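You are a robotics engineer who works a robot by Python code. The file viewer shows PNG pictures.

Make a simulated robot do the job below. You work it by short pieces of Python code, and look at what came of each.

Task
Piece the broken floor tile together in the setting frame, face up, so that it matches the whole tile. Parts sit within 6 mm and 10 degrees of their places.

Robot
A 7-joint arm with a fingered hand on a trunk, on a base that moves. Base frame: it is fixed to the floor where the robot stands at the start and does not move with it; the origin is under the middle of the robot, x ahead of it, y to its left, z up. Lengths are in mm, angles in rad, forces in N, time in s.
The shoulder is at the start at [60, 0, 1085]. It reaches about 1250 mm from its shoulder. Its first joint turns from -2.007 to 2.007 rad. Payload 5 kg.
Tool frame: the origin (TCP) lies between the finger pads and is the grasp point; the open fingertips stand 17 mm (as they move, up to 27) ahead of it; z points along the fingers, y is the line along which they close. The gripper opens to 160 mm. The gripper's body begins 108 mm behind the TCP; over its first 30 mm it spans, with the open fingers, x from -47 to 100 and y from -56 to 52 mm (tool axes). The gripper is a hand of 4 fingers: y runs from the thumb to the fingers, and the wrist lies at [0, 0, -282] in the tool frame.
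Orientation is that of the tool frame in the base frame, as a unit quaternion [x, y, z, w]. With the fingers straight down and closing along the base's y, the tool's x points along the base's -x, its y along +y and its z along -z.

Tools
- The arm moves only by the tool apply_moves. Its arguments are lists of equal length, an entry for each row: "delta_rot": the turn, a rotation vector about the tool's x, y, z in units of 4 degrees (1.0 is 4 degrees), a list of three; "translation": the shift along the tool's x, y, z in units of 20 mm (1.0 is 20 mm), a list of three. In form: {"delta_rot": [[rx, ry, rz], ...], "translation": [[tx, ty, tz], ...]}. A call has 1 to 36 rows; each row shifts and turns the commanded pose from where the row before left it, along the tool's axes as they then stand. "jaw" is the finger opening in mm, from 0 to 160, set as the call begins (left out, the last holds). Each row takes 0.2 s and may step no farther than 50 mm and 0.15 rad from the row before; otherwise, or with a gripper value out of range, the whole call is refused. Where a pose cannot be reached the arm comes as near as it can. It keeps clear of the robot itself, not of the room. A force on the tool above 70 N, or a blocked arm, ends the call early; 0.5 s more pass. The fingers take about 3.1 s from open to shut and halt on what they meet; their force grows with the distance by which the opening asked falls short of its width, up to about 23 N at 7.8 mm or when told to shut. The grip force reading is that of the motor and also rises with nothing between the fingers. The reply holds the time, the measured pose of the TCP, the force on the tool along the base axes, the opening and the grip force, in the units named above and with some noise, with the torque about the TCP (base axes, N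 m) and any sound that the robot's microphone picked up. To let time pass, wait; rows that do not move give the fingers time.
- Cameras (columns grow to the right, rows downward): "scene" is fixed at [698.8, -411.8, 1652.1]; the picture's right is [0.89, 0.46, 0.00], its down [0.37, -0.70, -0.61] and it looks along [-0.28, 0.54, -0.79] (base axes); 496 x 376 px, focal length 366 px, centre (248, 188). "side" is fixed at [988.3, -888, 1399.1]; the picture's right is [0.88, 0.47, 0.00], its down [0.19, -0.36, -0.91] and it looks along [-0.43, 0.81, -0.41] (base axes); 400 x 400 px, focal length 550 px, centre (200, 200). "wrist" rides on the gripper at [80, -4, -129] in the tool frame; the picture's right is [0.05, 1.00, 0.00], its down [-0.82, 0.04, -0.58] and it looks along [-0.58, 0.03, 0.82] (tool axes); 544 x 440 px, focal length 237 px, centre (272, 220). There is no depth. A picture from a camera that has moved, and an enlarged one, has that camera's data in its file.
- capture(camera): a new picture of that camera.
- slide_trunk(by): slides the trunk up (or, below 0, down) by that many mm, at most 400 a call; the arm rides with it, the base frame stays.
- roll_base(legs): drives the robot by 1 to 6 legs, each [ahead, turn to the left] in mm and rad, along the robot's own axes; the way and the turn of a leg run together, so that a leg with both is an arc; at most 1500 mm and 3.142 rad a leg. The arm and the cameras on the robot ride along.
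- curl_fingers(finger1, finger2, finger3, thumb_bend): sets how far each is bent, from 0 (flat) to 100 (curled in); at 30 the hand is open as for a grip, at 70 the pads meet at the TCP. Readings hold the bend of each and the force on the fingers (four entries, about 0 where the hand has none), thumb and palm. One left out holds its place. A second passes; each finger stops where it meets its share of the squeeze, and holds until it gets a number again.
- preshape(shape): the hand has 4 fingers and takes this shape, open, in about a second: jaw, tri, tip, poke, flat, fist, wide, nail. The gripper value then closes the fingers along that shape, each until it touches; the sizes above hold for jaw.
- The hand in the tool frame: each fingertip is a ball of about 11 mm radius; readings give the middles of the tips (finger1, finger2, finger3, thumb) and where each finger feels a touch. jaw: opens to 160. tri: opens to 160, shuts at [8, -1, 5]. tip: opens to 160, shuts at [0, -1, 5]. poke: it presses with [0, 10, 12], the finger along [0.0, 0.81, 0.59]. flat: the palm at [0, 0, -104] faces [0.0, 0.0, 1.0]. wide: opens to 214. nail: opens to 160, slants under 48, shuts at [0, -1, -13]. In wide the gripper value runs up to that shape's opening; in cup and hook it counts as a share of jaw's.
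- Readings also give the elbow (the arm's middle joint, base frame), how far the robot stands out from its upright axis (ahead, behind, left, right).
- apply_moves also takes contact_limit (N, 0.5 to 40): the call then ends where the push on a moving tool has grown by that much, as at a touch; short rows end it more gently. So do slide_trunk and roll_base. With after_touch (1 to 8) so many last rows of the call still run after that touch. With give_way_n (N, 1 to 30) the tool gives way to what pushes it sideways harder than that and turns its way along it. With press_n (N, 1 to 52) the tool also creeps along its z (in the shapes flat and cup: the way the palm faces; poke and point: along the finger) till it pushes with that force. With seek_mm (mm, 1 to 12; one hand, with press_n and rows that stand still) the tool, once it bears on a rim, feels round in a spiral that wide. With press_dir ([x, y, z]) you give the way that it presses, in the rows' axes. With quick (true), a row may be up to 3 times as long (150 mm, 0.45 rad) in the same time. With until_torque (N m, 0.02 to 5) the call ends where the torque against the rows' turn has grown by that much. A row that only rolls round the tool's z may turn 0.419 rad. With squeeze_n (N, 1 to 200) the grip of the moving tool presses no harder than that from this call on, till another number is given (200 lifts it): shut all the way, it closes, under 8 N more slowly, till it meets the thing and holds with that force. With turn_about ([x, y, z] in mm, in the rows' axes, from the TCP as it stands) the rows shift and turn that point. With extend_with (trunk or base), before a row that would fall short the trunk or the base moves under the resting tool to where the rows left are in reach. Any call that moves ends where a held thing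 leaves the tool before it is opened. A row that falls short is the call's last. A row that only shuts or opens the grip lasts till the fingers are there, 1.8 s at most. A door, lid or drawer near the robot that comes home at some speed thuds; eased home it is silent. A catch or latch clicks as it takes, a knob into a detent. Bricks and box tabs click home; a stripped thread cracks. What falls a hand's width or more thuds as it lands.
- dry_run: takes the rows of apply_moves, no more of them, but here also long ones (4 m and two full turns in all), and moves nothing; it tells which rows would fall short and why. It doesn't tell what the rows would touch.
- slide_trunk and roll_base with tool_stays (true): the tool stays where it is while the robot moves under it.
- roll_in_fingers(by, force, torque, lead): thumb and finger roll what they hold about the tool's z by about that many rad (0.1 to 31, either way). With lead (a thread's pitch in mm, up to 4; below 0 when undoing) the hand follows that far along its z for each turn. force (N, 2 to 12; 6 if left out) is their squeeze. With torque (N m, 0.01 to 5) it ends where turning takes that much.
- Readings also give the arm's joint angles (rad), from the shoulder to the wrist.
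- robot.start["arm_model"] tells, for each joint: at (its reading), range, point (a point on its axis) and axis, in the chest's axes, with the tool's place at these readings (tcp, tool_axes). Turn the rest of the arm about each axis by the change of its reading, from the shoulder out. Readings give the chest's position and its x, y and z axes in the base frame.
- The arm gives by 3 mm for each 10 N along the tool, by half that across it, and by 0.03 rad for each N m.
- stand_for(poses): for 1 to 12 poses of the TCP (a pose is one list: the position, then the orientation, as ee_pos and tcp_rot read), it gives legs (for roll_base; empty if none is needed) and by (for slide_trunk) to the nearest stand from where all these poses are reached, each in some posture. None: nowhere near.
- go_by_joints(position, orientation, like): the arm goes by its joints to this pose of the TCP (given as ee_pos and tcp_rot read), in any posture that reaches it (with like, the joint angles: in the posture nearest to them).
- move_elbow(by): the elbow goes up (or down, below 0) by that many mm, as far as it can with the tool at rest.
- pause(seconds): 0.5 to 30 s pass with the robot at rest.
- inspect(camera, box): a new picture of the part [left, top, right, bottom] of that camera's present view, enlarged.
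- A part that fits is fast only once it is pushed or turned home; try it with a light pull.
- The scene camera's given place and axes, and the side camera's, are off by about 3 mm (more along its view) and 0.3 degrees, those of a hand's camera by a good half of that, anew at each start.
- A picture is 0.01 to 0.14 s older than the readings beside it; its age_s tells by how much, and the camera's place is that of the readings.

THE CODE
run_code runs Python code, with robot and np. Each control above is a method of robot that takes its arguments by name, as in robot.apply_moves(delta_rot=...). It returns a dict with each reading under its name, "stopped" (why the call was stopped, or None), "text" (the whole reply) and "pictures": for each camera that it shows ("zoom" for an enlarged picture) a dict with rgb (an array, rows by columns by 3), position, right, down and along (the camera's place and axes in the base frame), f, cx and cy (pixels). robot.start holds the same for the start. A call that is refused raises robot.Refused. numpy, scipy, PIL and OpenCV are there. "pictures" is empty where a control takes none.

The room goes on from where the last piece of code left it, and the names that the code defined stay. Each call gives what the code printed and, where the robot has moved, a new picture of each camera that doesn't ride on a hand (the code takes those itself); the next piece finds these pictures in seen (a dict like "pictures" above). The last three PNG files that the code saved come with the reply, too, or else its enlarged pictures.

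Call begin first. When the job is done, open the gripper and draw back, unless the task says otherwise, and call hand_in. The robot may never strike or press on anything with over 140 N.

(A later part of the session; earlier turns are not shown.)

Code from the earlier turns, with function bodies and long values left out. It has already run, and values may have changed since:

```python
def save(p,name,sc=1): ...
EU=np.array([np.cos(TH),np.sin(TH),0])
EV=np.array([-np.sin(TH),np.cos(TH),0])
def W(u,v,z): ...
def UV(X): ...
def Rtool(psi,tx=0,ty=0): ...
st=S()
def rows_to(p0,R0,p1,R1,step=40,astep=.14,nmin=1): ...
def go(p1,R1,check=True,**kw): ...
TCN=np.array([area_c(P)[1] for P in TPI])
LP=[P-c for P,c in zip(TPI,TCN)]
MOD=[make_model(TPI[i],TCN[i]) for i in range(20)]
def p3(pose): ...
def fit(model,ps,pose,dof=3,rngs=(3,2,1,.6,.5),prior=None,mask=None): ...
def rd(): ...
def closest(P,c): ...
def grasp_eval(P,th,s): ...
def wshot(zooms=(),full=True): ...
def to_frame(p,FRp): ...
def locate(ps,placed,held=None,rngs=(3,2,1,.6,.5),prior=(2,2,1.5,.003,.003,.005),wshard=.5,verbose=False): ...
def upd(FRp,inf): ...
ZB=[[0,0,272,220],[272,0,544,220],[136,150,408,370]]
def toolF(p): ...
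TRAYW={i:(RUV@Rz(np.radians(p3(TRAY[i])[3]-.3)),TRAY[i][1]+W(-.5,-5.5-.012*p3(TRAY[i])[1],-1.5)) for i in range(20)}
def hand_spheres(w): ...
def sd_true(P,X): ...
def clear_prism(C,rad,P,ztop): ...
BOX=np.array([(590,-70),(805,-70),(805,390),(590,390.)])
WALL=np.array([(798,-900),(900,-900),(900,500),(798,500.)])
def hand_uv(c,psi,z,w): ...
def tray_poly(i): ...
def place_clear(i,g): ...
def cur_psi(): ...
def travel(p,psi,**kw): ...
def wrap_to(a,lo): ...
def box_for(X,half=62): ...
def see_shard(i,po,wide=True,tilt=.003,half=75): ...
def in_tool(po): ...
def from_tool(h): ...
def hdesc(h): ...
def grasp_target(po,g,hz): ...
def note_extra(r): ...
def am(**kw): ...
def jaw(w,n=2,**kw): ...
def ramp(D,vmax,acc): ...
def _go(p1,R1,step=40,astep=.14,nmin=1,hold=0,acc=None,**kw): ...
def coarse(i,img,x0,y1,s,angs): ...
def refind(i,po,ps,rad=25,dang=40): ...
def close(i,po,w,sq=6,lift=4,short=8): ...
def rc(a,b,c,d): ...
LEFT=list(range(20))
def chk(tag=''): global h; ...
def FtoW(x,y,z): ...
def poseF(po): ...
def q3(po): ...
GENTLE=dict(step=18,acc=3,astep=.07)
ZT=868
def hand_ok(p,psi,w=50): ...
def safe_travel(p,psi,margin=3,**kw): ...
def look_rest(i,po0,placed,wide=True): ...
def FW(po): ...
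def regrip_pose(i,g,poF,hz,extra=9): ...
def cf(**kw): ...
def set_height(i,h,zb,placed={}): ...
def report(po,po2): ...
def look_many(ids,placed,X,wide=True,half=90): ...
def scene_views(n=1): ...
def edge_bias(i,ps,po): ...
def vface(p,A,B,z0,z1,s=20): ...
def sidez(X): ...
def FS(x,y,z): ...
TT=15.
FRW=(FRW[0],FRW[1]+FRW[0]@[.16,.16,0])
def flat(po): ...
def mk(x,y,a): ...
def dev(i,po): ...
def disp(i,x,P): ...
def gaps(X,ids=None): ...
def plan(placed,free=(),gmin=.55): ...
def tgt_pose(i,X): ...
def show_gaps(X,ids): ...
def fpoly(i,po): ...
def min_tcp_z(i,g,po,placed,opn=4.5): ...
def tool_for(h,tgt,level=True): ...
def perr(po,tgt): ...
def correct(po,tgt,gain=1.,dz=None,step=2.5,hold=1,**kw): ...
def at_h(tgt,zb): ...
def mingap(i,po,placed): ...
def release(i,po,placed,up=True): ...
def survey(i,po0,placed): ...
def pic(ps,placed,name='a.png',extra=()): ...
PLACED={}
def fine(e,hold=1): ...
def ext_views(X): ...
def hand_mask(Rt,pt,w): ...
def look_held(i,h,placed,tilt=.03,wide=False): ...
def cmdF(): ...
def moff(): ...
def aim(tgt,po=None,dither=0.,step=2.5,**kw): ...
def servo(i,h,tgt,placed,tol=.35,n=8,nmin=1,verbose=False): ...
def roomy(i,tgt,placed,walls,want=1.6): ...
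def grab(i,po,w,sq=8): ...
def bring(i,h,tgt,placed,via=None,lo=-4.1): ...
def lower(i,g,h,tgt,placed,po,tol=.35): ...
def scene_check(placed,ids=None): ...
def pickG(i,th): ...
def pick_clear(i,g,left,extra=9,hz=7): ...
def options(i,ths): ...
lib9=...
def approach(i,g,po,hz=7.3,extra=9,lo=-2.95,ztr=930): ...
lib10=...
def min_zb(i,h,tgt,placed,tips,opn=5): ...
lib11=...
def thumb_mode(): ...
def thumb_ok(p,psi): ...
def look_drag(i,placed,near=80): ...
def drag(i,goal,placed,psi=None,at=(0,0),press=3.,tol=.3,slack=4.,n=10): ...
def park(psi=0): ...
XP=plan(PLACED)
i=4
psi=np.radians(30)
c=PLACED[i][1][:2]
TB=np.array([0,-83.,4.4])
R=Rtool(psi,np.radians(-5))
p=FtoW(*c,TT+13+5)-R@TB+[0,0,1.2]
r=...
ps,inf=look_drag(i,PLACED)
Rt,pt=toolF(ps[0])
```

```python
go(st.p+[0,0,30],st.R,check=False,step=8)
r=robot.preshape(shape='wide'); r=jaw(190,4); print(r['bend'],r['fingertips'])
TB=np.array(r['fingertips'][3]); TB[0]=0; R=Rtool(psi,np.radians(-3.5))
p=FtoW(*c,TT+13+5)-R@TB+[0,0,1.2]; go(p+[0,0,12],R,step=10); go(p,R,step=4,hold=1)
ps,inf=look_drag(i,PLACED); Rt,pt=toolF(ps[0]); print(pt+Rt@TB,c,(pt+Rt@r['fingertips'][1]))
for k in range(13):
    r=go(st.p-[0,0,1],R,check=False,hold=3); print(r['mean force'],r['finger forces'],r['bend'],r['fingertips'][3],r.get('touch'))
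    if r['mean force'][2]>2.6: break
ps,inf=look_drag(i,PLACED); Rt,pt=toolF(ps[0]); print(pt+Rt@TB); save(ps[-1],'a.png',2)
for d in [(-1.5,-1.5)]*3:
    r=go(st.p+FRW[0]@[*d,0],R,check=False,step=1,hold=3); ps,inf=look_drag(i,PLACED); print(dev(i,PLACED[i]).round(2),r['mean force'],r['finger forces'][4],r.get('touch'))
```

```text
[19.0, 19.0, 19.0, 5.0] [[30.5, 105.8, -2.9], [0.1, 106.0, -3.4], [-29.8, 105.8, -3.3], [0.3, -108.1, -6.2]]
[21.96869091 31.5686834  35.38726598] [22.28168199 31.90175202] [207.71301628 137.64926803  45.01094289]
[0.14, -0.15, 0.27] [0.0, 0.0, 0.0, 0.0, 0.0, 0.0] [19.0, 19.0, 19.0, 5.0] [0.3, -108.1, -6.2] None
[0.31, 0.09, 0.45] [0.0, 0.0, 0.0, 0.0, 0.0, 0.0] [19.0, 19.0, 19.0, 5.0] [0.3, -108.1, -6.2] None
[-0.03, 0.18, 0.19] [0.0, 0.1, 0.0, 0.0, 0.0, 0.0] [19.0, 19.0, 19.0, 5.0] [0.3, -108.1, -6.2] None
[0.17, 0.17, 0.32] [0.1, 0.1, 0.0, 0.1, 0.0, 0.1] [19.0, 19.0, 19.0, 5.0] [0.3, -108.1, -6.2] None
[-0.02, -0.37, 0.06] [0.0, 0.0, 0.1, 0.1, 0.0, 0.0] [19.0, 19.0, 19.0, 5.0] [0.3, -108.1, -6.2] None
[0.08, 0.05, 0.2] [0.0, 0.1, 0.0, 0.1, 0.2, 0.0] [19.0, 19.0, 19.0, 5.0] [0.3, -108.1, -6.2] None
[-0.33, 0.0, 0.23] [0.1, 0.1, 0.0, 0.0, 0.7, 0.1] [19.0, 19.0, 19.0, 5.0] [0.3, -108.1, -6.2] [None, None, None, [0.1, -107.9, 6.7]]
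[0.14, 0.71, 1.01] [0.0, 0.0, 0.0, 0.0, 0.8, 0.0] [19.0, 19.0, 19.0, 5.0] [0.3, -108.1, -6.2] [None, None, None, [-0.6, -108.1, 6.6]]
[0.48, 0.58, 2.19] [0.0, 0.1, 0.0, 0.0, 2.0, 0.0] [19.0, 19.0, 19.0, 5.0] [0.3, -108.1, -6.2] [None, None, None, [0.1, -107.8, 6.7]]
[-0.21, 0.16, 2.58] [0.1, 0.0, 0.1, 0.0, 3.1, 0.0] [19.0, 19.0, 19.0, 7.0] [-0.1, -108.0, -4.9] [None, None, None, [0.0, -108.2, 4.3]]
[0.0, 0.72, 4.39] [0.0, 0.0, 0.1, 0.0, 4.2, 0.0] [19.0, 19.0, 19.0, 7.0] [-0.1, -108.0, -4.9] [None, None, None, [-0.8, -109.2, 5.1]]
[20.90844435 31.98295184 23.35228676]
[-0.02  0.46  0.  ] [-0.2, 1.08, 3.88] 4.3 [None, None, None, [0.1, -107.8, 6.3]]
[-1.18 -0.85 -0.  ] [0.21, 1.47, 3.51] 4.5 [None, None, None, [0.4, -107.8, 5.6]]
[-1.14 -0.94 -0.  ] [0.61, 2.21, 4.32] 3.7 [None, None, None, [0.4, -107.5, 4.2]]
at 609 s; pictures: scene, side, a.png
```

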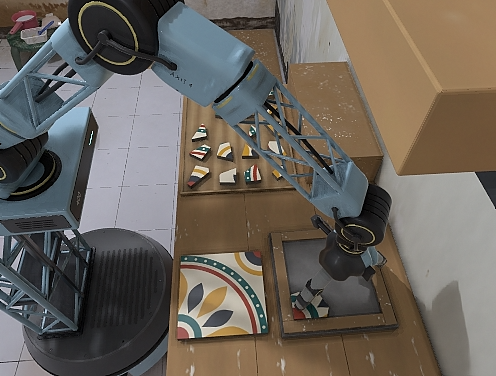

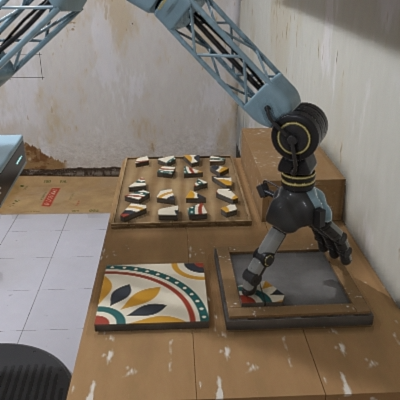

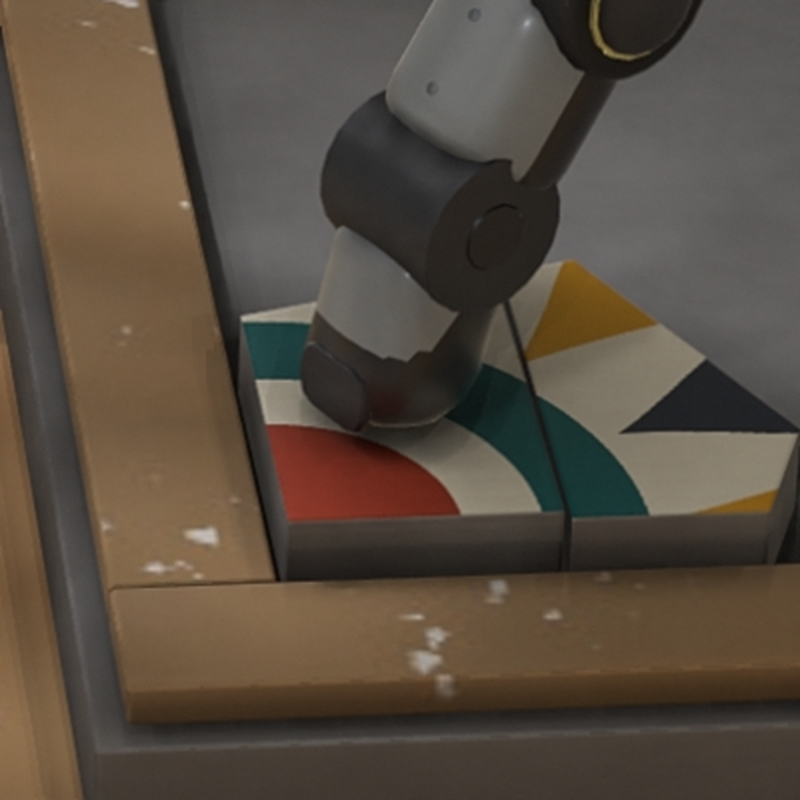

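```python
go(st.p+[0,0,8],st.R,check=False,step=2); go(st.p+[0,0,25],st.R,check=False,step=10)
lib11=r'''
TB=np.array([0,-108.,-6.]); TILT=np.radians(-4.5); ZD=FRW[1][2]+58
def thumb_mode():
    if st.p[2]<ZD-1: go(np.r_[st.p[:2],ZD],st.R,check=False,step=15,acc=5)
    if st.r['shape']!='wide':
        assert thumb_ok(st.p,cur_psi())>0
        st.r=note_extra(robot.preshape(shape='wide')); jaw(190,4,squeeze_n=200)
def thumb_ok(p,psi):
    y=np.array([np.cos(psi),np.sin(psi)]);x=np.array([-y[1],y[0]]); S_=np.array([(0,-118,-8,15),(0,-100,-50,18),(30,120,-10,13),(-30,120,-10,13),(30,100,-45,14),(-30,100,-45,14),(85,0,-129,25)])
    C=np.c_[UV(p)+S_[:,:1]*x+S_[:,1:2]*y,p[2]-S_[:,2]]; return min(clear_prism(C,S_[:,3],BOX,905),clear_prism(C,S_[:,3],WALL,2000))
def look_drag(i,placed,near=80):
    v=wshot([box_for(FtoW(*placed[i][1]),85)]+ZB,full=False); ps=[to_frame(p,FRW) for p in v]
    ps,li=locate(ps,{k:p for k,p in placed.items() if np.linalg.norm(p[1]-placed[i][1])>near},(i,placed[i]),rngs=(4,3,2,1,.5)); ev=ext_views(placed[i][1])
    p,inf=fit(MOD[i],ps[:1]+ev,flat(placed[i]),dof=3,rngs=(2.5,1.5,1,.6,.4),prior=[3,3,1e-4,1e-6,1e-6,.05]); placed[i]=p
    return ps+ev,inf
def thumb_on(X,psi):
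    psi=np.radians(psi); R=Rtool(psi,TILT); p=X+[0,0,13+5+1.2]-R@TB; assert thumb_ok(p,psi)>10,thumb_ok(p,psi)
    a0=cur_psi(); z=max(st.p[2],ZD); assert min(thumb_ok(st.p+(np.r_[p[:2],z]-st.p)*f,a0+(psi-a0)*f) for f in np.linspace(0,1,20))>5
    travel(np.r_[p[:2],z],psi,step=30,acc=10); go(p+[0,0,10],R,step=12,acc=5); go(p,R,step=4,hold=1)
def press_down(dz,dxy,press):
    r=go(st.p+np.r_[dxy[:2],dz],st.R,check=False,step=2,hold=3)
    for k in range(6):
        if r['finger forces'][4]>press-.5: return r
        r=go(st.p-[0,0,.8],st.R,check=False,hold=2)
    if r['finger forces'][4]<1.5: raise RuntimeError('thumb does not press')
    return r
def drag(i,goal,placed,psi=30,at=(0,0),press=3.2,tol=.3,slack=3.2,n=10):
    """thumb pad on top of shard i; bring its centre to goal (x,y)"""
    thumb_mode(); c=placed[i][1][:2]+at; thumb_on(FtoW(*c,TT),psi); R=st.R
    ps,inf=look_drag(i,placed); Rt,pt=toolF(ps[0]); tb=pt+Rt@TB
    r=press_down(TT+13-2-tb[2],FRW[0]@np.r_[c-tb[:2],0],press); ps,inf=look_drag(i,placed)
    p0=st.p.copy(); s0=placed[i][1][:2].copy(); e=np.array(goal)-s0; d=e*min(1,3/np.linalg.norm(e))*(1+.3/max(np.linalg.norm(e),.3))
    for k in range(n):
        r=go(st.p+FRW[0]@np.r_[d,np.clip((r['finger forces'][4]-press)*.4,-.4,.6)],R,check=False,step=1.2,hold=2)
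        ps,inf=look_drag(i,placed); e=np.array(goal)-placed[i][1][:2]; lag=(FRW[0].T@(st.p-p0))[:2]-(placed[i][1][:2]-s0)
        if np.linalg.norm(e)<tol or np.linalg.norm(lag)>slack: break
        d=e*min(1,3/np.linalg.norm(e))
    print(f'  drag {i}: steps {k+1} left {e.round(2)} lag {lag.round(1)} F {r["finger forces"][4]} n {inf["n"]}')
    go(st.p+[0,0,8],R,check=False,step=2); go(np.r_[st.p[:2],ZD],R,check=False,step=12,acc=5,hold=1)
    return survey(i,placed[i],placed)
def park(psi=0):
    go(np.r_[st.p[:2],930],Rtool(cur_psi()),check=False,step=25,acc=8); travel(np.r_[W(450,-200,930)],cur_psi(),step=40,acc=12); travel(W(420,-130,930),np.radians(psi),step=40,acc=12,hold=1)
    if st.r['shape']=='wide': st.r=robot.preshape(shape='tip')
    jaw(60,3,squeeze_n=200)
def survey(i,po0,placed):
    v=wshot([box_for(FtoW(*po0[1]),100)]+ZB,full=False); ps=[to_frame(p,FRW) for p in v]
    ps,li=locate(ps,{k:p for k,p in placed.items() if np.linalg.norm(p[1]-po0[1])>75 and k!=i},(i,po0)); ev=ext_views(po0[1])
    p6,inf=fit(MOD[i],ps[:1],po0,dof=6,rngs=(4,3,2,1,.6,.4),prior=[8,8,3,.1,.1,.15]); p6,inf=fit(MOD[i],ps[:1]+ev,p6,dof=6,rngs=(2,1,.6,.4),prior=[3,3,2,.1,.1,.15])
    p3_,inf3=fit(MOD[i],ps[:1]+ev,flat(p6),dof=3,rngs=(1.5,1,.6,.4)); st.p6=p6
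    print(f'  rests: z {p6[1][2]:.1f} tilt {q3(p6)[4:].round(1)} moved {(q3(p3_)-q3(po0))[[0,1,3]].round(2)} n {inf["n"]} {inf3["n"]} {li["n"]}')
    placed[i]=p3_
    for k in list(placed):
        if k!=i and np.linalg.norm(placed[k][1]-po0[1])<=75:
            p,f_=fit(MOD[k],ps+ev,placed[k],dof=3,rngs=(2,1,.6,.4),prior=[1.5,1.5,1e-4,1e-6,1e-6,.03]); d=(q3(p)-q3(placed[k]))[[0,1,3]]
            if f_['n']>100 and f_['sd'][:2].max()<.1:
                if np.abs(d).max()>.35: print('  neighbour',k,'moved',d.round(2),f_['n'])
                placed[k]=p
    show_gaps({k:dev(k,p) for k,p in placed.items()},[i])
    return ps
'''
exec(lib11); lib7s=True
ps=drag(9,TCN[9]+[-1.5,-.9],PLACED,psi=30); pic(ps,PLACED,'b.png')
park(); sv=scene_check(PLACED); XP=plan(PLACED); show_gaps(XP,[4,9,2,14])
```

```text
drag 9: steps 9 left [-0.04  0.14] lag [-2.3 -1.6] F 3.2 n 453
  rests: z 15.1 tilt [-0.1 -0.1] moved [ 0.07 -0.09  0.15] n 917 918 (105, 9, 0)
9 dev [-1.4  -1.12] 0.03 | -1:0.1/0.1 4:1.0/0.9
4 dev [-1.13 -0.84] 0.0 | -1:0.4/0.4 -1:0.1/0.1 11:0.8/0.8 2:1.7/1.7 9:0.9/0.8
9 dev [-1.44 -1.03] 0.08 | -1:0.1/0.2 11:0.9/0.9 4:0.9/0.8 7:0.9/0.9 14:0.9/1.0
2 dev [-0.48 -0.16] -0.01 | -1:0.7/0.7 4:1.7/1.7 15:1.5/1.5 11:0.7/0.8
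14 dev [-1.62 -1.16] -0.03 | 11:1.0/0.9 7:1.0/0.9 17:2.1/2.1 9:0.9/1.0
at 639 s; pictures: scene, side, b.png
```

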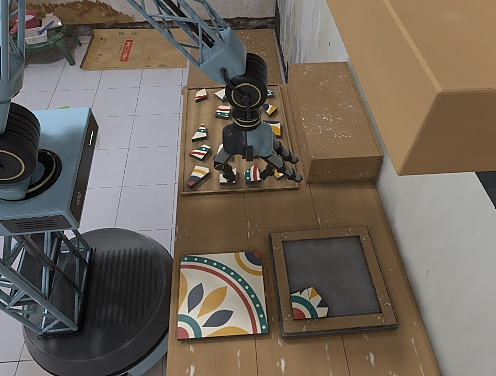

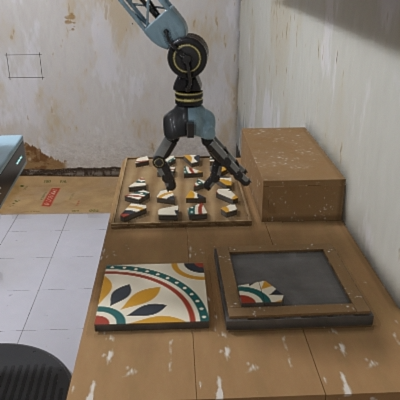

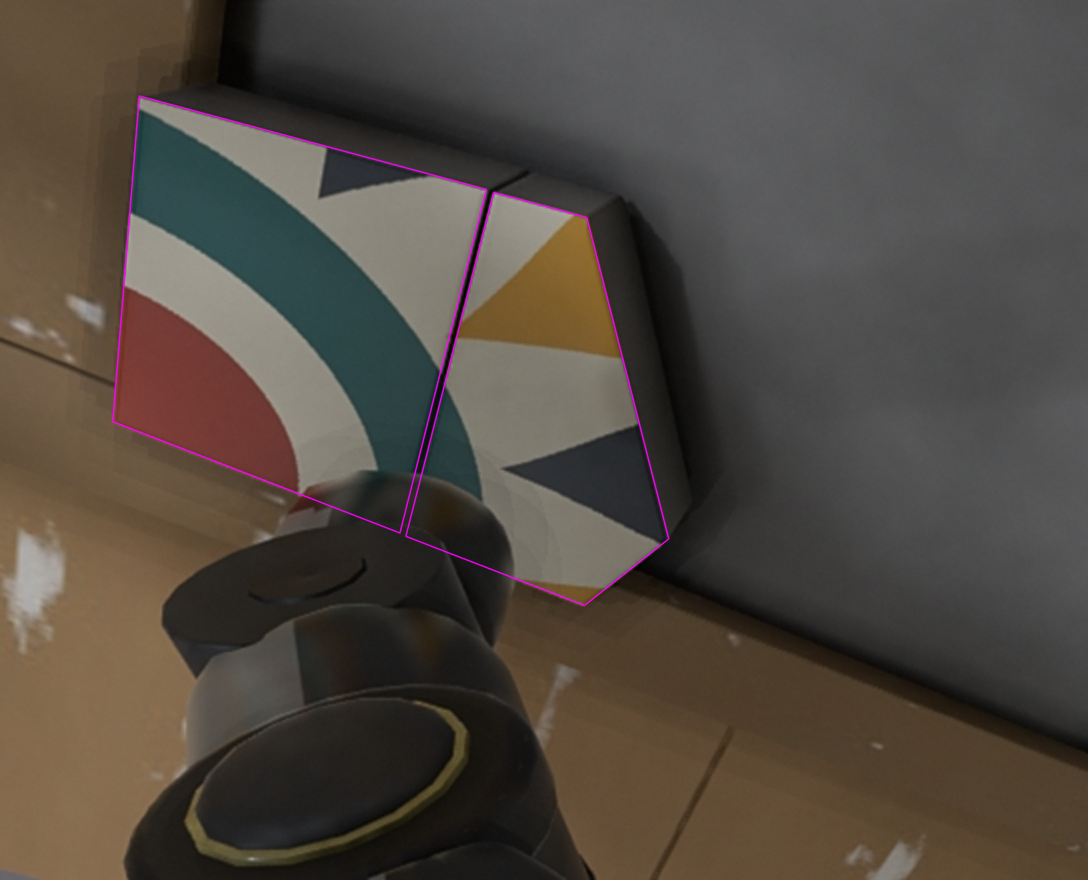

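```python
lib12=r'''
def grab(i,po,w,sq=8):
    st.w=w; jaw(w+4,3,squeeze_n=sq); tb=70.3-.255*(w-5)+1.
    r=cf(finger1=0,finger3=0,finger2=80,thumb_bend=tb); r=rd()
    if min(r['finger forces'][1],r['finger forces'][4])<2.5: r=cf(finger2=80,thumb_bend=tb+1.5); r=rd()
    po,inf,im=see_shard(i,po,True,.05); h=in_tool(po); print(' held',hdesc(h),r['finger forces'],r['bend'],round(tb,1))
    r=go(st.p+[0,0,3],st.R,check=False,step=1.5,hold=2)
    po,inf,im=see_shard(i,from_tool(h),True,.1); h1=in_tool(po); print(' lifted',hdesc(h1),inf['n'],r['finger forces']); st.h=h1
    if r['stopped'] or np.linalg.norm(h1[1]-h[1])>1.3 or min(r['finger forces'][1],r['finger forces'][4])<1.5: raise RuntimeError('grip is doubtful')
    return h1
'''
exec(lib12)
i=2; g=pickG(2,168); tgt=tgt_pose(i,XP)
po,im=approach(i,g,TRAYW[i],lo=-3.2,extra=8); h=grab(i,po,g['w'])
po,h,ps=bring(i,h,tgt,PLACED,via=[(400,-200,None)]); print(st.r['joint angles'])
po,h,ps=lower(i,g,h,tgt,PLACED,po); print(st.r['finger forces'],st.r.get('touch')); pic(ps,{**PLACED,i:po})
```

```text
Traceback (most recent call last):
  File "code75", line 15, in <module>
    po,im=approach(i,g,TRAYW[i],lo=-3.2,extra=8); h=grab(i,po,g['w'])
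          ~~~~~~~~^^^^^^^^^^^^^^^^^^^^^^^^^^^^^^
  File "code17", line 8, in go
    if not t.startswith('every row is in reach'): raise RuntimeError(t)
                                                  ^^^^^^^^^^^^^^^^^^^^^
RuntimeError: would fall short: row 7, 8, 9, 10, 11 (row 7: the arm would meet the robot's body; short by 11.0 mm and 0.07 rad; another posture of the arm reaches the last pose; with extend_with the robot looks for a place from which the rows are in reach)
fingertips at the last pose, as now bent (base frame): [[121.0, 423.0, 948.0], [176.0, 502.0, 927.0], [85.0, 471.0, 948.0], [232.0, 544.0, 929.0]]
at 642 s; pictures: scene, side
```

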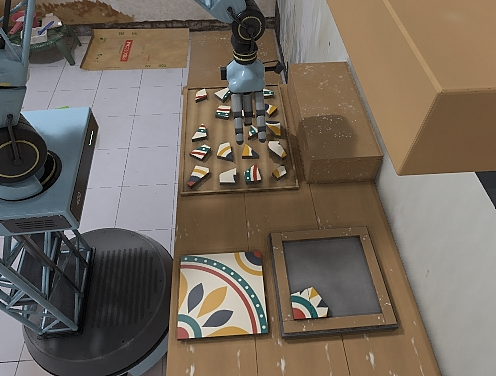

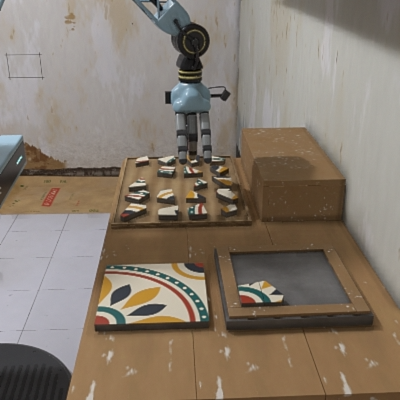

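```python
SH=np.array([-106.,-125.])
def bearing(p): d=UV(p)-SH; return np.arctan2(d[1],d[0])
lib9=lib9.replace("psi=wrap_to(psi,lo)","psi=wrap_to(psi,bearing(p)-np.pi+lo)").replace("lo=-2.95","lo=0."); exec(lib9)
lib13=r'''
def bring(i,h,tgt,placed,via=((400,-200),),lo=-.25):
    p,R=tool_for(h,at_h(tgt,TT+8),False); psi=wrap_to(np.arctan2(R[:,1]@EV,R[:,1]@EU),bearing(p)-np.pi+lo)
    go(np.r_[st.p[:2],ZT],st.R,step=6,acc=2,check=False)
    po,inf,im=see_shard(i,from_tool(h),False,.1); h=in_tool(po); st.h=h
    for v in via:
        X=W(v[0],v[1],ZT); b=bearing(X); a=cur_psi() if len(v)>2 else np.clip(psi,b-2.6,b+2.6)
        safe_travel(X,a,**GENTLE)
    safe_travel(np.r_[p[:2],ZT],psi,**GENTLE)
    po,inf,im=see_shard(i,from_tool(h),True,.1); h=in_tool(po); st.h=h; t1=at_h(roomy(i,tgt,placed,False),TT+4)
    p,R=tool_for(h,t1); go(p+[0,0,1],R,step=4,acc=2,hold=1,check=False); st.off=[]
    return servo(i,h,t1,placed,tol=.6,n=5,nmin=3)
def reach_test(i,th,lo=-.25):
    """from the parking pose: can the place pose be reached?"""
    p=FtoW(*TCN[i],28); psi=wrap_to(np.radians(th),bearing(p)-np.pi+lo); a0=cur_psi(); dr=[];tr=[]; P0=st.p;R0=st.R
    for f in (.33,.67,1):
        P1=st.p+(p-st.p)*f; R1=Rtool(a0+(psi-a0)*f); a,b=rows_to(P0,R0,P1,R1); dr+=a;tr+=b; P0,R0=P1,R1
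    return round(np.degrees(psi)),robot.dry_run(delta_rot=dr[:36],translation=tr[:36])['text'].split('\n')[0][:90]
'''
exec(lib13)
park(0)
for k,th in [(2,168),(14,132),(14,312),(11,90),(7,81),(5,183),(19,81),(16,105),(13,192),(1,192),(6,99),(12,183),(18,93),(0,69)]: print(k,th,reach_test(k,th))
```

```text
2 168 (-192, 'every row is in reach')
14 132 (132, 'every row is in reach')
14 312 (-48, 'every row is in reach')
11 90 (90, 'every row is in reach')
7 81 (81, 'every row is in reach')
5 183 (-177, 'every row is in reach')
19 81 (81, 'every row is in reach')
16 105 (105, 'every row is in reach')
13 192 (-168, 'every row is in reach')
1 192 (-168, 'every row is in reach')
6 99 (99, 'every row is in reach')
12 183 (-177, 'every row is in reach')
18 93 (93, 'every row is in reach')
0 69 (69, 'every row is in reach')
at 649 s; pictures: scene, side
```

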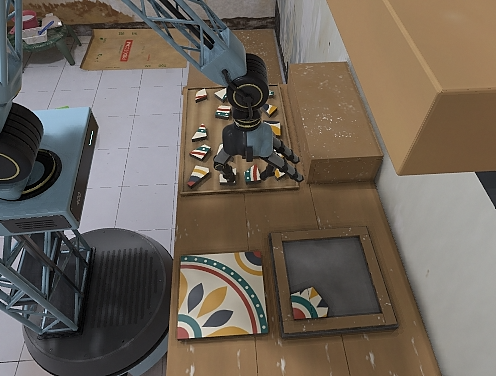

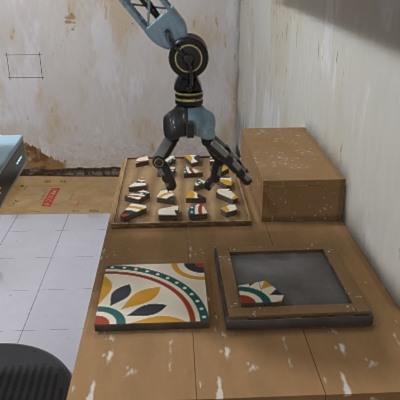

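```python
i=2; g=pickG(2,168); tgt=tgt_pose(i,XP)
po,im=approach(i,g,TRAYW[i],extra=8); h=grab(i,po,g['w'])
po,h,ps=bring(i,h,tgt,PLACED); print(st.r['joint angles'])
po,h,ps=lower(i,g,h,tgt,PLACED,po); print(st.r['finger forces'],st.r.get('touch')); pic(ps,{**PLACED,i:po})
```

```text
refind 2 0.88 [ 1.   2.  -2.1  0.1] 420
ready 2 at [-2.58  0.39  7.46] tilt(x,y) [ 0.31 -0.  ] yaw -77.84 383 err [ 0.5  -0.15 -0.14] [0.0, 0.0, 0.0, 0.0, 0.0, 0.0]
 held at [-2.93  3.36  6.72] tilt(x,y) [-0.21 -2.25] yaw -77.89 [0.0, 4.5, 0.0, 0.0, 4.7, 0.0] [2.0, 60.0, 2.0, 62.0] 62.7
 lifted at [-2.88  3.58  6.82] tilt(x,y) [ 0.57 -2.7 ] yaw -77.92 393 [0.0, 4.6, 0.1, 0.0, 4.6, 0.0]
  zb 19.4 err [0.24 0.06] rot [-0.15  0.06 -0.08] tries 2 gap 0.44 | at [-3.37  3.69  7.61] tilt(x,y) [ 0.88 -2.85] yaw -78.07 n 395 ext [130, 294] dz -0.21 (51, 10, 320)
[-0.182, 0.866, -0.881, 1.723, 0.777, 1.004, 2.37]
  release height 1.4 stages [16.5 12.   7.5  3.   1.4]
  zb 16.7 err [-0.05  0.11] rot [-0.14  0.05 -0.08] tries 1 gap 0.73 | at [-3.36  3.69  7.61] tilt(x,y) [ 0.9  -2.84] yaw -78.07 n 396 ext [129, 292] dz -0.22 (62, 10, 322)
  zb 12.4 err [-0.32  0.12] rot [-0.13  0.04 -0.08] tries 0 gap 1.00 | at [-3.36  3.69  7.61] tilt(x,y) [ 0.91 -2.84] yaw -78.07 n 394 ext [129, 294] dz -0.23 (54, 10, 328)
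  zb 7.9 err [0.6  0.24] rot [-0.1   0.09 -0.05] tries 7 gap 0.89 | at [-3.36  3.71  7.64] tilt(x,y) [ 0.91 -2.88] yaw -78.08 n 395 ext [121, 285] dz -0.3 (55, 9, 326)
  zb 3.5 err [0.37 0.17] rot [-0.03 -0.05 -0.14] tries 1 gap 1.06 | at [-3.35  3.66  7.57] tilt(x,y) [ 1.03 -2.72] yaw -77.99 n 387 ext [126, 281] dz -0.21 (58, 9, 351)
  !! stopped in row 2: the held thing left the tool; the commanded pose is now the measured one
Traceback (most recent call last):
  File "code77", line 5, in <module>
    po,h,ps=lower(i,g,h,tgt,PLACED,po); print(st.r['finger forces'],st.r.get('touch')); pic(ps,{**PLACED,i:po})
            ~~~~~^^^^^^^^^^^^^^^^^^^^^
RuntimeError: stopped in row 2: the held thing left the tool; the commanded pose is now the measured one
at 705 s; pictures: scene, side, 1819_zoom.png, 1820_zoom.png, 1821_zoom.png
```

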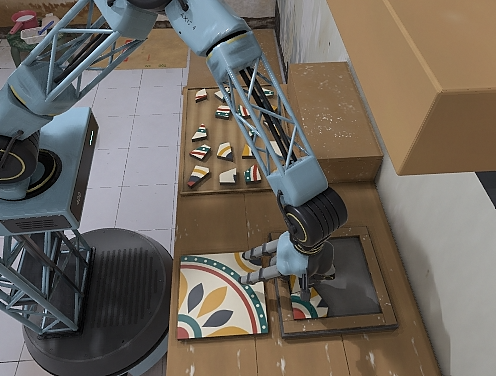

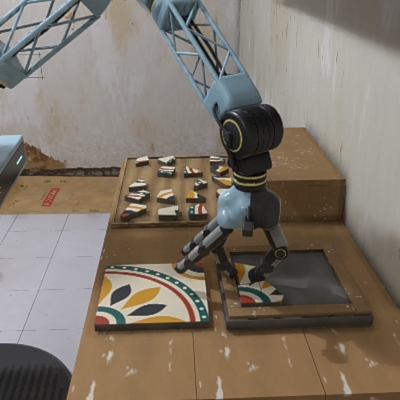

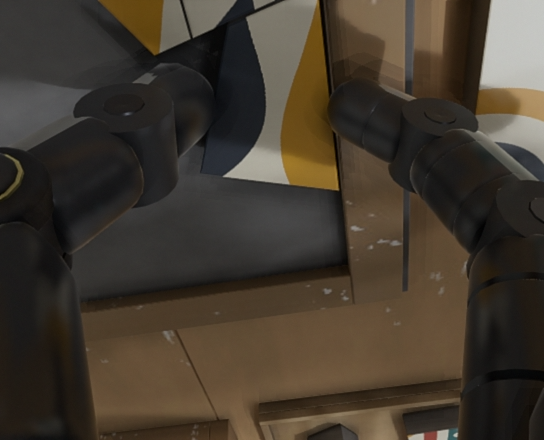

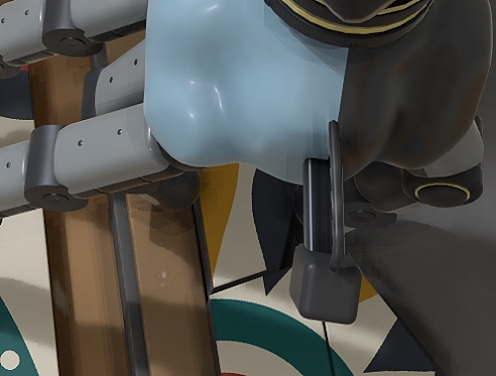

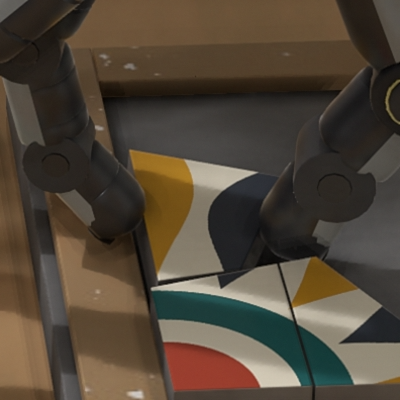

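```python
print(st.r['finger forces'],st.r['bend'],st.r.get('touch'))
ps=release(i,tgt,PLACED); pic(ps,PLACED); LEFT.remove(i)
park(); sv=scene_check(PLACED); XP=plan(PLACED); show_gaps(XP,[2,14,11]); options(14,[132,312,3,183]); options(11,[90,270,312,132,171,351])
```

```text
[0.0, 5.7, 0.0, 0.0, 4.7, 0.0] [2.0, 62.0, 2.0, 62.0] [None, [1.3, 22.3, 10.4], None, [-0.8, -18.9, 9.6]]
  still touching [0.0, 2.7, 0.0, 0.1, 0.0, 0.1] [None, [6.3, 30.5, 17.9], None, None]
  rests: z 15.0 tilt [ 0.  -0.1] moved [2.89 0.71 0.34] n 1137 1134 (101, 18, 181)
2 dev [2.41 0.56] 0.33 | -1:3.4/3.8 4:1.4/1.6
2 dev [2.47 0.58] 0.38 | -1:3.4/3.9 4:1.4/1.6 15:1.0/0.5 11:0.5/0.5
14 dev [-1.65 -1.16] 0.08 | 11:0.9/1.1 7:0.9/1.0 17:2.8/3.4 9:1.0/1.0
11 dev [ 1.13 -0.64] 0.34 | 14:0.9/1.1 4:0.5/0.6 9:0.7/0.8 6:1.3/1.2 15:2.4/2.3 0:2.0/1.5 17:1.1/1.4 2:0.5/0.5
14 th132 ang27 com0.7 w33 psi-170 [4.5, 82.9, 69.9] wall 99 tcp z 19.3
14 th312 ang28 com0.7 w33 psi10 [3.7, 86.7, 15.7] wall 99 tcp z 19.3
14 th3 ang27 com0.5 w32 psi61 [20.1, 87.2, 51.1] wall 84 tcp z 34.3
14 th183 ang26 com0.6 w32 psi-119 [21.3, 90.3, 65.6] wall 99 tcp z 34.0
11 th90 ang17 com0.3 w36 psi11 [4.4, -2.6, -14.0] wall 99 tcp z 25.5
11 th270 ang18 com0.2 w36 psi-169 [5.0, -2.8, -17.0] wall 99 tcp z 19.8
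11 th312 ang26 com2.4 w41 psi-127 [13.4, 6.8, 4.2] wall 99 tcp z 34.3
11 th132 ang28 com2.2 w41 psi53 [10.9, 8.7, -14.0] wall 99 tcp z 34.0
11 th171 ang18 com4.0 w66 psi92 [-4.0, 20.0, 16.8] wall 99 tcp z 34.0
11 th351 ang18 com3.7 w66 psi-88 [0.4, 19.4, 9.5] wall 86 tcp z 34.3
at 721 s; pictures: scene, side, a.png
```

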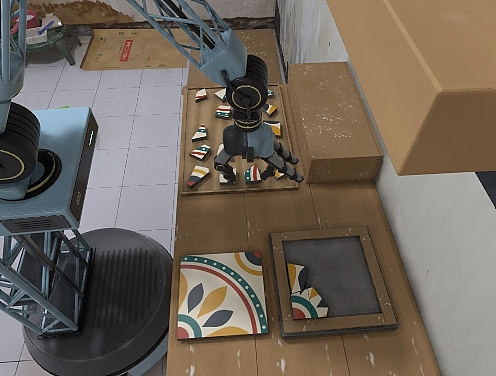

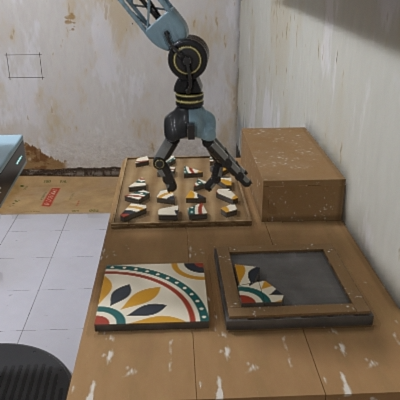

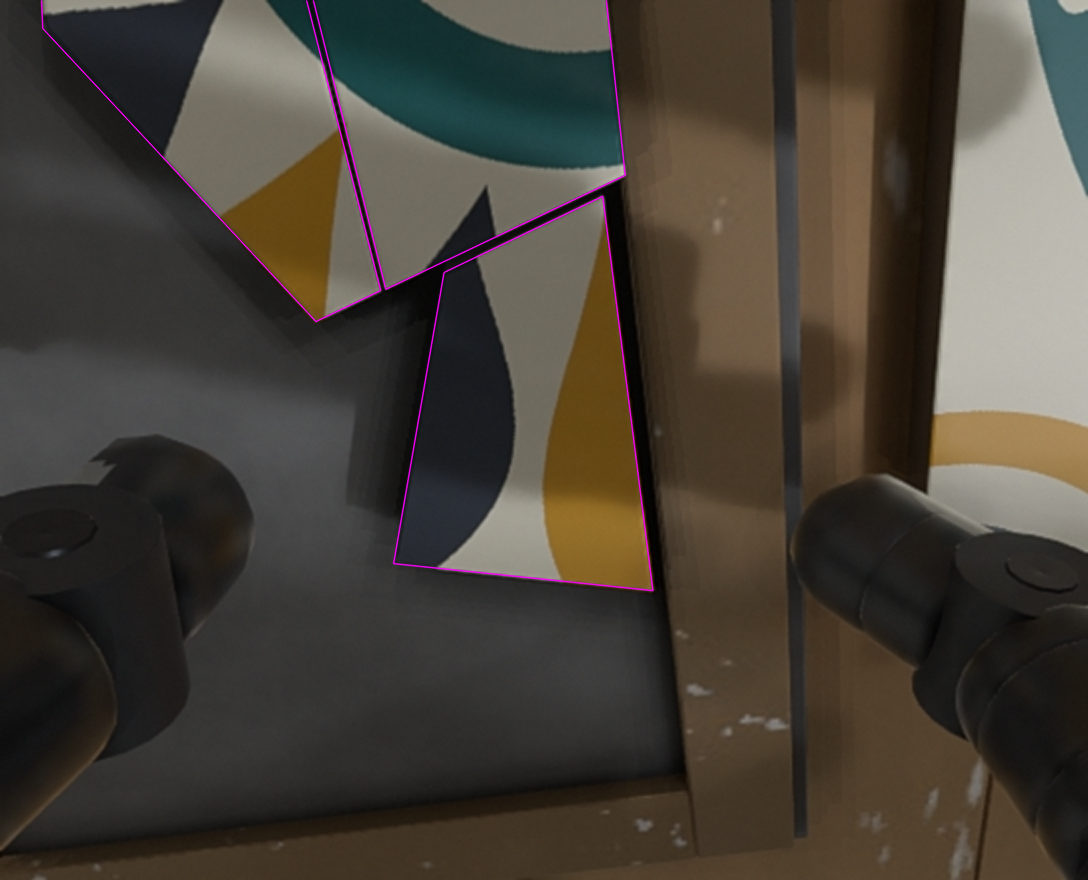

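```python
exec(lib10.replace("return z+.4 if z>0 else 0.","return z+1.1 if z>0 else 0."))
ps=drag(2,TCN[2]+[-1.,-1.2],PLACED,psi=0)
park(); sv=scene_check(PLACED); XP=plan(PLACED); show_gaps(XP,[2,14,11])
i=14; g=pickG(14,132); tgt=tgt_pose(i,XP)
po,im=approach(i,g,TRAYW[i],hz=5.8,extra=8); h=grab(i,po,g['w'])
```

```text
drag 2: steps 2 left [-0.13 -0.25] lag [-1.  -0.8] F 3.5 n 665
  rests: z 14.9 tilt [ 0.3 -0.2] moved [ 0.09 -0.18 -0.24] n 990 1009 (115, 18, 242)
2 dev [-0.77 -1.13] 0.34 | -1:0.2/0.7 4:0.7/0.8
2 dev [-0.73 -1.13] 0.3 | -1:0.3/0.7 4:0.7/0.8 15:2.5/2.2 11:0.6/0.8
14 dev [-1.66 -1.12] 0.04 | 11:1.0/1.0 7:1.0/0.9 17:2.1/2.2 9:1.0/1.0
11 dev [-1.36 -1.29] 0.03 | 14:1.0/1.0 4:0.8/0.8 9:0.9/0.9 6:2.5/2.6 15:2.7/2.7 0:2.1/2.2 17:1.9/1.9 2:0.6/0.8
refind 14 0.79 [-0.4  0.9  0.7  0.1] 243
ready 14 at [ 4.62 -2.31  5.8 ] tilt(x,y) [0.27 0.05] yaw -42.31 251 err [ 0.34  0.16 -0.02] [0.0, 0.0, 0.0, 0.0, 0.1, 0.0]
 held at [4.81 0.76 5.94] tilt(x,y) [0.52 0.35] yaw -42.33 [0.0, 4.3, 0.0, 0.0, 4.3, 0.0] [0.0, 62.0, 9.0, 65.0] 64.1
 lifted at [5.11 0.88 6.01] tilt(x,y) [0.13 0.28] yaw -42.23 240 [0.0, 4.1, 0.0, 0.1, 4.1, 0.0]
at 762 s; pictures: scene, side, 1923_zoom.png, 1927_zoom.png, 1929_zoom.png
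```

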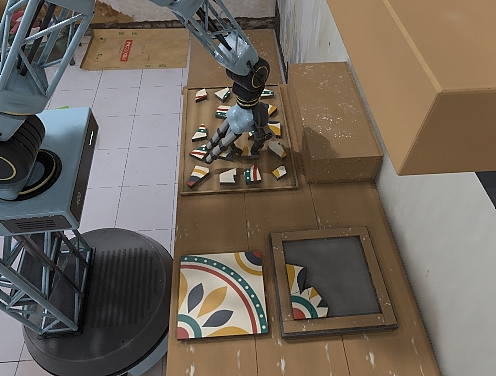

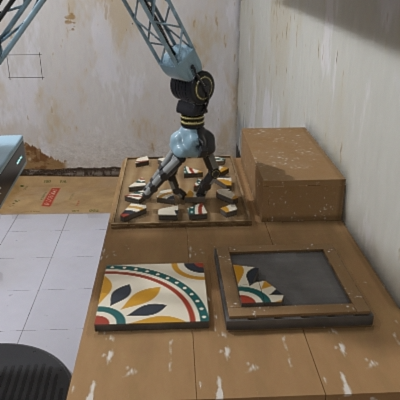

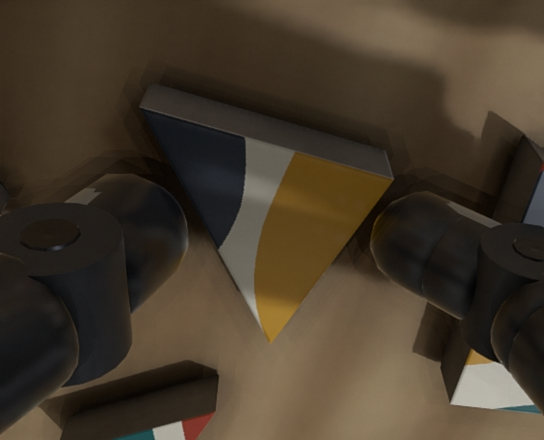

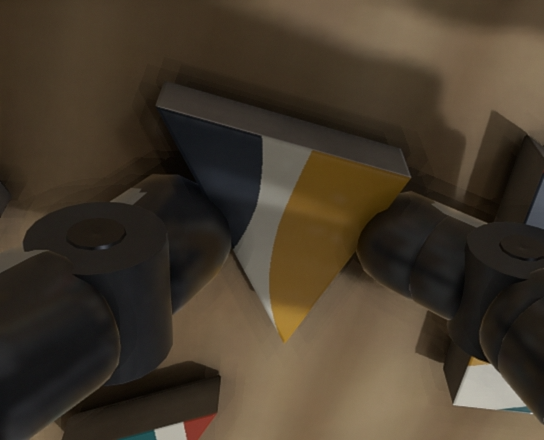

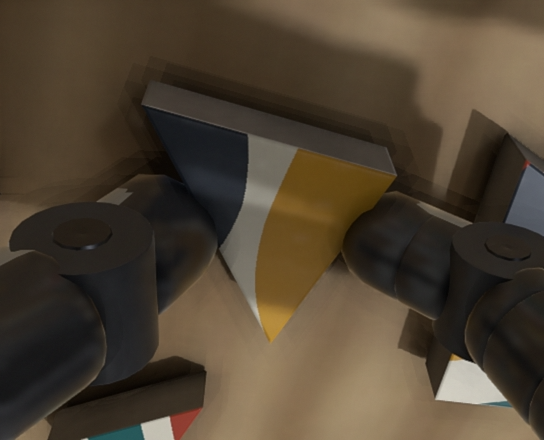

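```python
def shake(h):
    for d in ([0,0,8],[0,0,-8],[6,0,0],[-6,0,0]): go(st.p+d,st.R,check=False,step=8,hold=1)
    po,inf,im=see_shard(i,from_tool(h),True,.1); h1=in_tool(po); print(' shaken',hdesc(h1),st.r['finger forces']); assert np.linalg.norm(h1[1]-h[1])<.4; return h1
h=shake(h)
po,h,ps=bring(i,h,tgt,PLACED); print(st.r['joint angles'])
po,h,ps=lower(i,g,h,tgt,PLACED,po); print(st.r['finger forces'],st.r.get('touch'))
ps=release(i,po,PLACED); pic(ps,PLACED); LEFT.remove(i)
```

```text
shaken at [6.21 1.19 6.07] tilt(x,y) [-0.54  0.09] yaw -42.24 [0.0, 3.4, 0.1, 0.1, 3.4, 0.1]
Traceback (most recent call last):
  File "code80", line 5, in <module>
    h=shake(h)
  File "code80", line 4, in shake
    po,inf,im=see_shard(i,from_tool(h),True,.1); h1=in_tool(po); print(' shaken',hdesc(h1),st.r['finger forces']); assert np.linalg.norm(h1[1]-h[1])<.4; return h1
                                                                                                                          ^^^^^^^^^^^^^^^^^^^^^^^^^^^^^
AssertionError
at 764 s; pictures: scene, side, 1935_zoom.png
```

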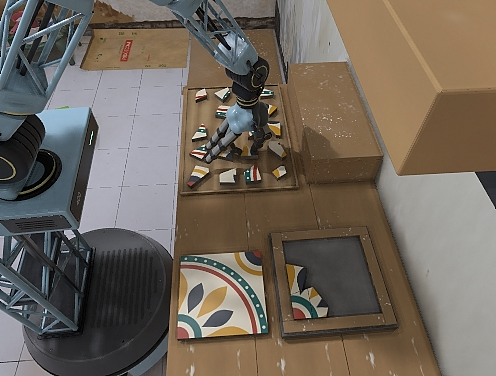

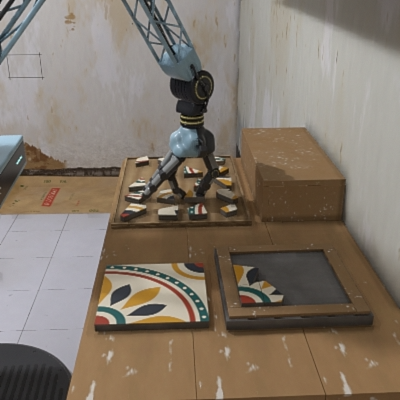

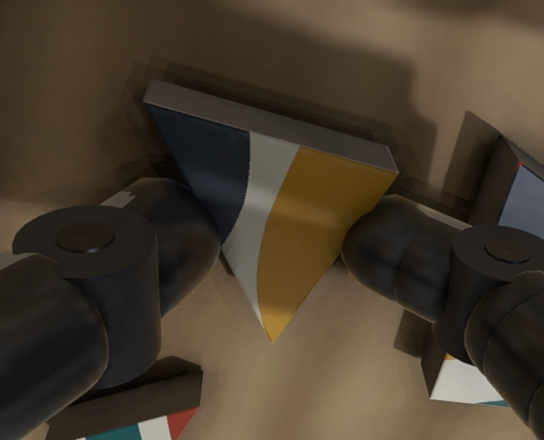

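```python
po,inf,im=see_shard(i,from_tool(h),True,.1); h=in_tool(po)
go(st.p-[0,0,3.3],st.R,check=False,step=1.5,hold=1); b=st.r['bend']; cf(finger2=b[1]-3,thumb_bend=b[3]-3)
go(st.p+[0,0,8],st.R,check=False,step=3); go(st.p+[0,0,30],st.R,check=False,step=12,hold=1,jaw=60.)
TRAYW[14]=refind(14,TRAYW[14],wshot([box_for(TRAYW[14][1],95)],full=False),rad=14,dang=15)
def vgrasps(i):
    P=LP[i]; out=[]
    for k,V in enumerate(P):
        best=None
        for a in np.radians(np.arange(0,360,1.)):
            y=np.array([np.cos(a),np.sin(a)]); x=np.array([-y[1],y[0]])
            if (-V)@y<0.8*np.linalg.norm(V): continue
            g=grasp_eval(P,a,V@x)
            if np.linalg.norm(g['bt']-V)>12.7: continue
            Y,D,kk,m=closest(P,g['bf']); g['cost']=g['ang']+2*g['com']+max(0,8-m)*2
            e1=P[k-1]-V;e2=P[(k+1)%len(P)]-V; g['corner']=np.degrees(np.arccos(e1@e2/np.linalg.norm(e1)/np.linalg.norm(e2))); g['m']=m; g['V']=V
            if best is None or g['cost']<best['cost']: best=g
        if best: out.append(best)
    return out
VG={k:vgrasps(k) for k in (14,6,10,11,15,3,7)}
for k in VG:
    for g_ in VG[k]:
        if g_['cost']<25: print(k,f"th{np.degrees(g_['th']):.0f} ang{g_['ang']:.0f} com{g_['com']:.1f} corner{g_['corner']:.0f} m{g_['m']:.0f} w{g_['w']:.0f} psi{(np.degrees(g_['th'])+p3(TRAYW[k])[3]+180)%360-180:.0f}",pick_clear(k,g_,LEFT))
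```

```text
refind 14 0.8 [-4.2 -4.8 -0.7 -1. ] 242
14 th337 ang1 com0.2 corner77 m33 w42 psi34 [-2.3, 91.8, 30.9]
14 th93 ang15 com0.1 corner51 m26 w54 psi150 [7.0, 72.9, 63.4]
14 th222 ang16 com0.1 corner53 m27 w53 psi-81 [6.9, 84.3, 66.4]
6 th258 ang6 com0.4 corner78 m38 w47 psi48 [14.4, 97.2, 43.1]
6 th9 ang20 com0.1 corner55 m32 w59 psi159 [1.1, 64.7, 53.1]
6 th139 ang13 com0.6 corner47 m28 w65 psi-71 [15.1, 75.1, 70.9]
10 th103 ang16 com0.2 corner40 m19 w50 psi53 [3.2, 75.1, 25.4]
10 th215 ang1 com4.9 corner84 m22 w32 psi165 [9.6, 55.7, 43.2]
11 th167 ang13 com3.0 corner127 m20 w65 psi88 [-3.5, 21.9, 12.6]
11 th299 ang17 com0.4 corner95 m32 w47 psi-140 [10.3, -2.8, -17.0]
15 th339 ang20 com0.0 corner95 m12 w73 psi103 [-4.6, 14.7, 24.4]
15 th3 ang3 com3.1 corner107 m0 w77 psi127 [19.8, -2.8, -10.8]
15 th178 ang2 com0.5 corner107 m8 w77 psi-58 [13.6, 2.2, -14.0]
3 th16 ang13 com0.4 corner74 m21 w46 psi47 [20.6, 14.9, -14.0]
3 th134 ang8 com6.2 corner119 m20 w44 psi165 [45.6, -2.2, -17.0]
3 th148 ang8 com0.4 corner102 m21 w48 psi179 [54.1, -2.8, -17.0]
3 th263 ang19 com0.2 corner65 m15 w50 psi-66 [19.0, -2.6, -12.0]
7 th276 ang7 com0.0 corner91 m18 w53 psi-35 [26.7, 5.3, -14.0]
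7 th140 ang22 com0.5 corner80 m22 w46 psi-171 [12.0, -2.8, -17.0]
7 th259 ang11 com5.5 corner121 m20 w48 psi-52 [10.2, 6.6, -14.0]
at 769 s; pictures: scene, side, 1937_zoom.png, 1942_zoom.png
```

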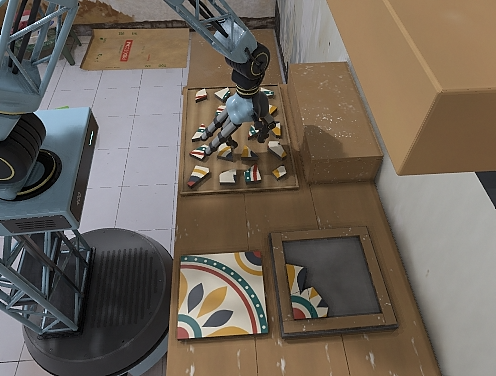

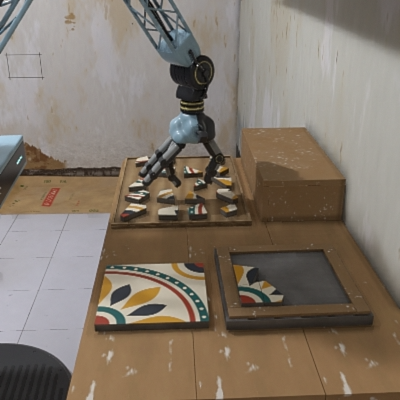

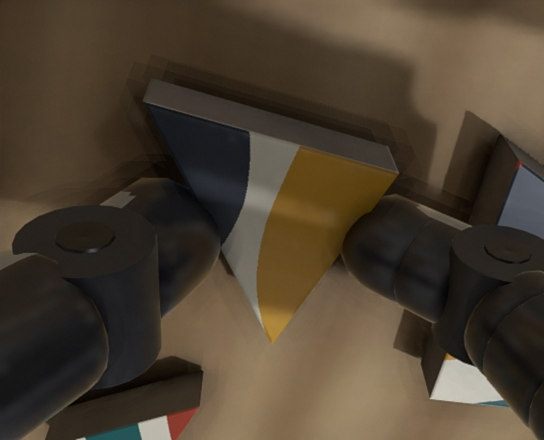

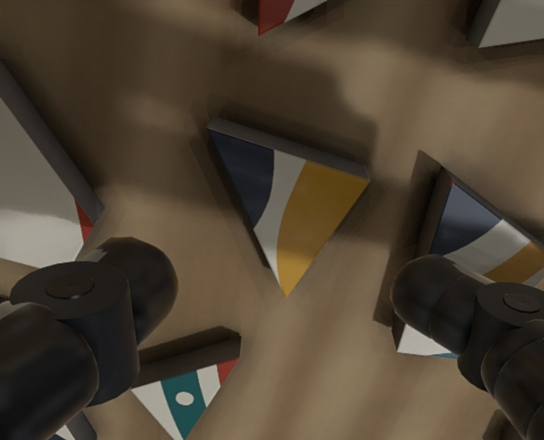

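```python
def flip(i,g):
    th=g['th']+np.pi; g2=grasp_eval(LP[i],th,-g['s']); return g2
def shifted(g,dy): g=dict(g); g['mid']=g['mid']+dy*np.array([np.cos(g['th']),np.sin(g['th'])]); return g
def clear_offset(i,g,tgt,placed,maxd=34,gap=.9):
    """smallest shift of the target at which the tips reach the floor or lip level"""
    best=None
    for d in np.arange(0,maxd,2.):
        for a in np.radians(np.arange(0,360,15)) if d else [0]:
            t=(tgt[0],tgt[1]+[d*np.cos(a),d*np.sin(a),0])
            if d and mingap(i,t,placed)<gap: continue
            z=min_tcp_z(i,g,t,placed)
            if z<20: return t
    return None
g=VG[14][0]; g2=flip(14,g)
print(pick_clear(14,shifted(g,2),LEFT,extra=7),pick_clear(14,g2,LEFT,extra=7),g2['w'],g2['ang'])
for g_ in (g,g2): t=clear_offset(14,g_,tgt,PLACED); print((t[1]-tgt[1]).round(1))
```

```text
[-0.2, 93.5, 29.2] [1.6, 93.4, 85.5] 41.593385058901134 0.9878815043091251
[15.6  9.   0. ]
[12.1  7.   0. ]
at 769 s; pictures: none, as the robot has not moved
```

```python
g=g2
po,im=approach(i,g,TRAYW[i],hz=5.8,extra=7); h=grab(i,po,g['w']); h=shake(h); print(st.r['touch'])
```

```text
refind 14 0.9 [-0.2  0.   0.8 -0.1] 220
ready 14 at [ 0.53 -6.06  5.6 ] tilt(x,y) [-0.08  0.3 ] yaw -66.58 254 err [-0.13 -0.9   0.24] [0.0, 0.1, 0.0, 0.1, 0.0, 0.1]
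 held at [-0.44 -2.89  6.97] tilt(x,y) [-2.49 -1.03] yaw -66.84 [0.0, 4.9, 0.0, 0.0, 5.0, 0.0] [0.0, 59.0, 2.0, 62.0] 62.0
 lifted at [-0.49 -2.81  7.06] tilt(x,y) [-2.42 -0.99] yaw -66.71 231 [0.0, 4.9, 0.0, 0.0, 5.1, 0.0]
 shaken at [-1.17 -2.61  8.47] tilt(x,y) [-2.51  0.84] yaw -65.92 [0.1, 4.8, 0.1, 0.0, 5.0, 0.0]
Traceback (most recent call last):
  File "code83", line 3, in <module>
    po,im=approach(i,g,TRAYW[i],hz=5.8,extra=7); h=grab(i,po,g['w']); h=shake(h); print(st.r['touch'])
                                                                        ~~~~~^^^
  File "code80", line 4, in shake
    po,inf,im=see_shard(i,from_tool(h),True,.1); h1=in_tool(po); print(' shaken',hdesc(h1),st.r['finger forces']); assert np.linalg.norm(h1[1]-h[1])<.4; return h1
                                                                                                                          ^^^^^^^^^^^^^^^^^^^^^^^^^^^^^
AssertionError
at 792 s; pictures: scene, side, 1966_zoom.png, 1968_zoom.png, 1973_zoom.png
```

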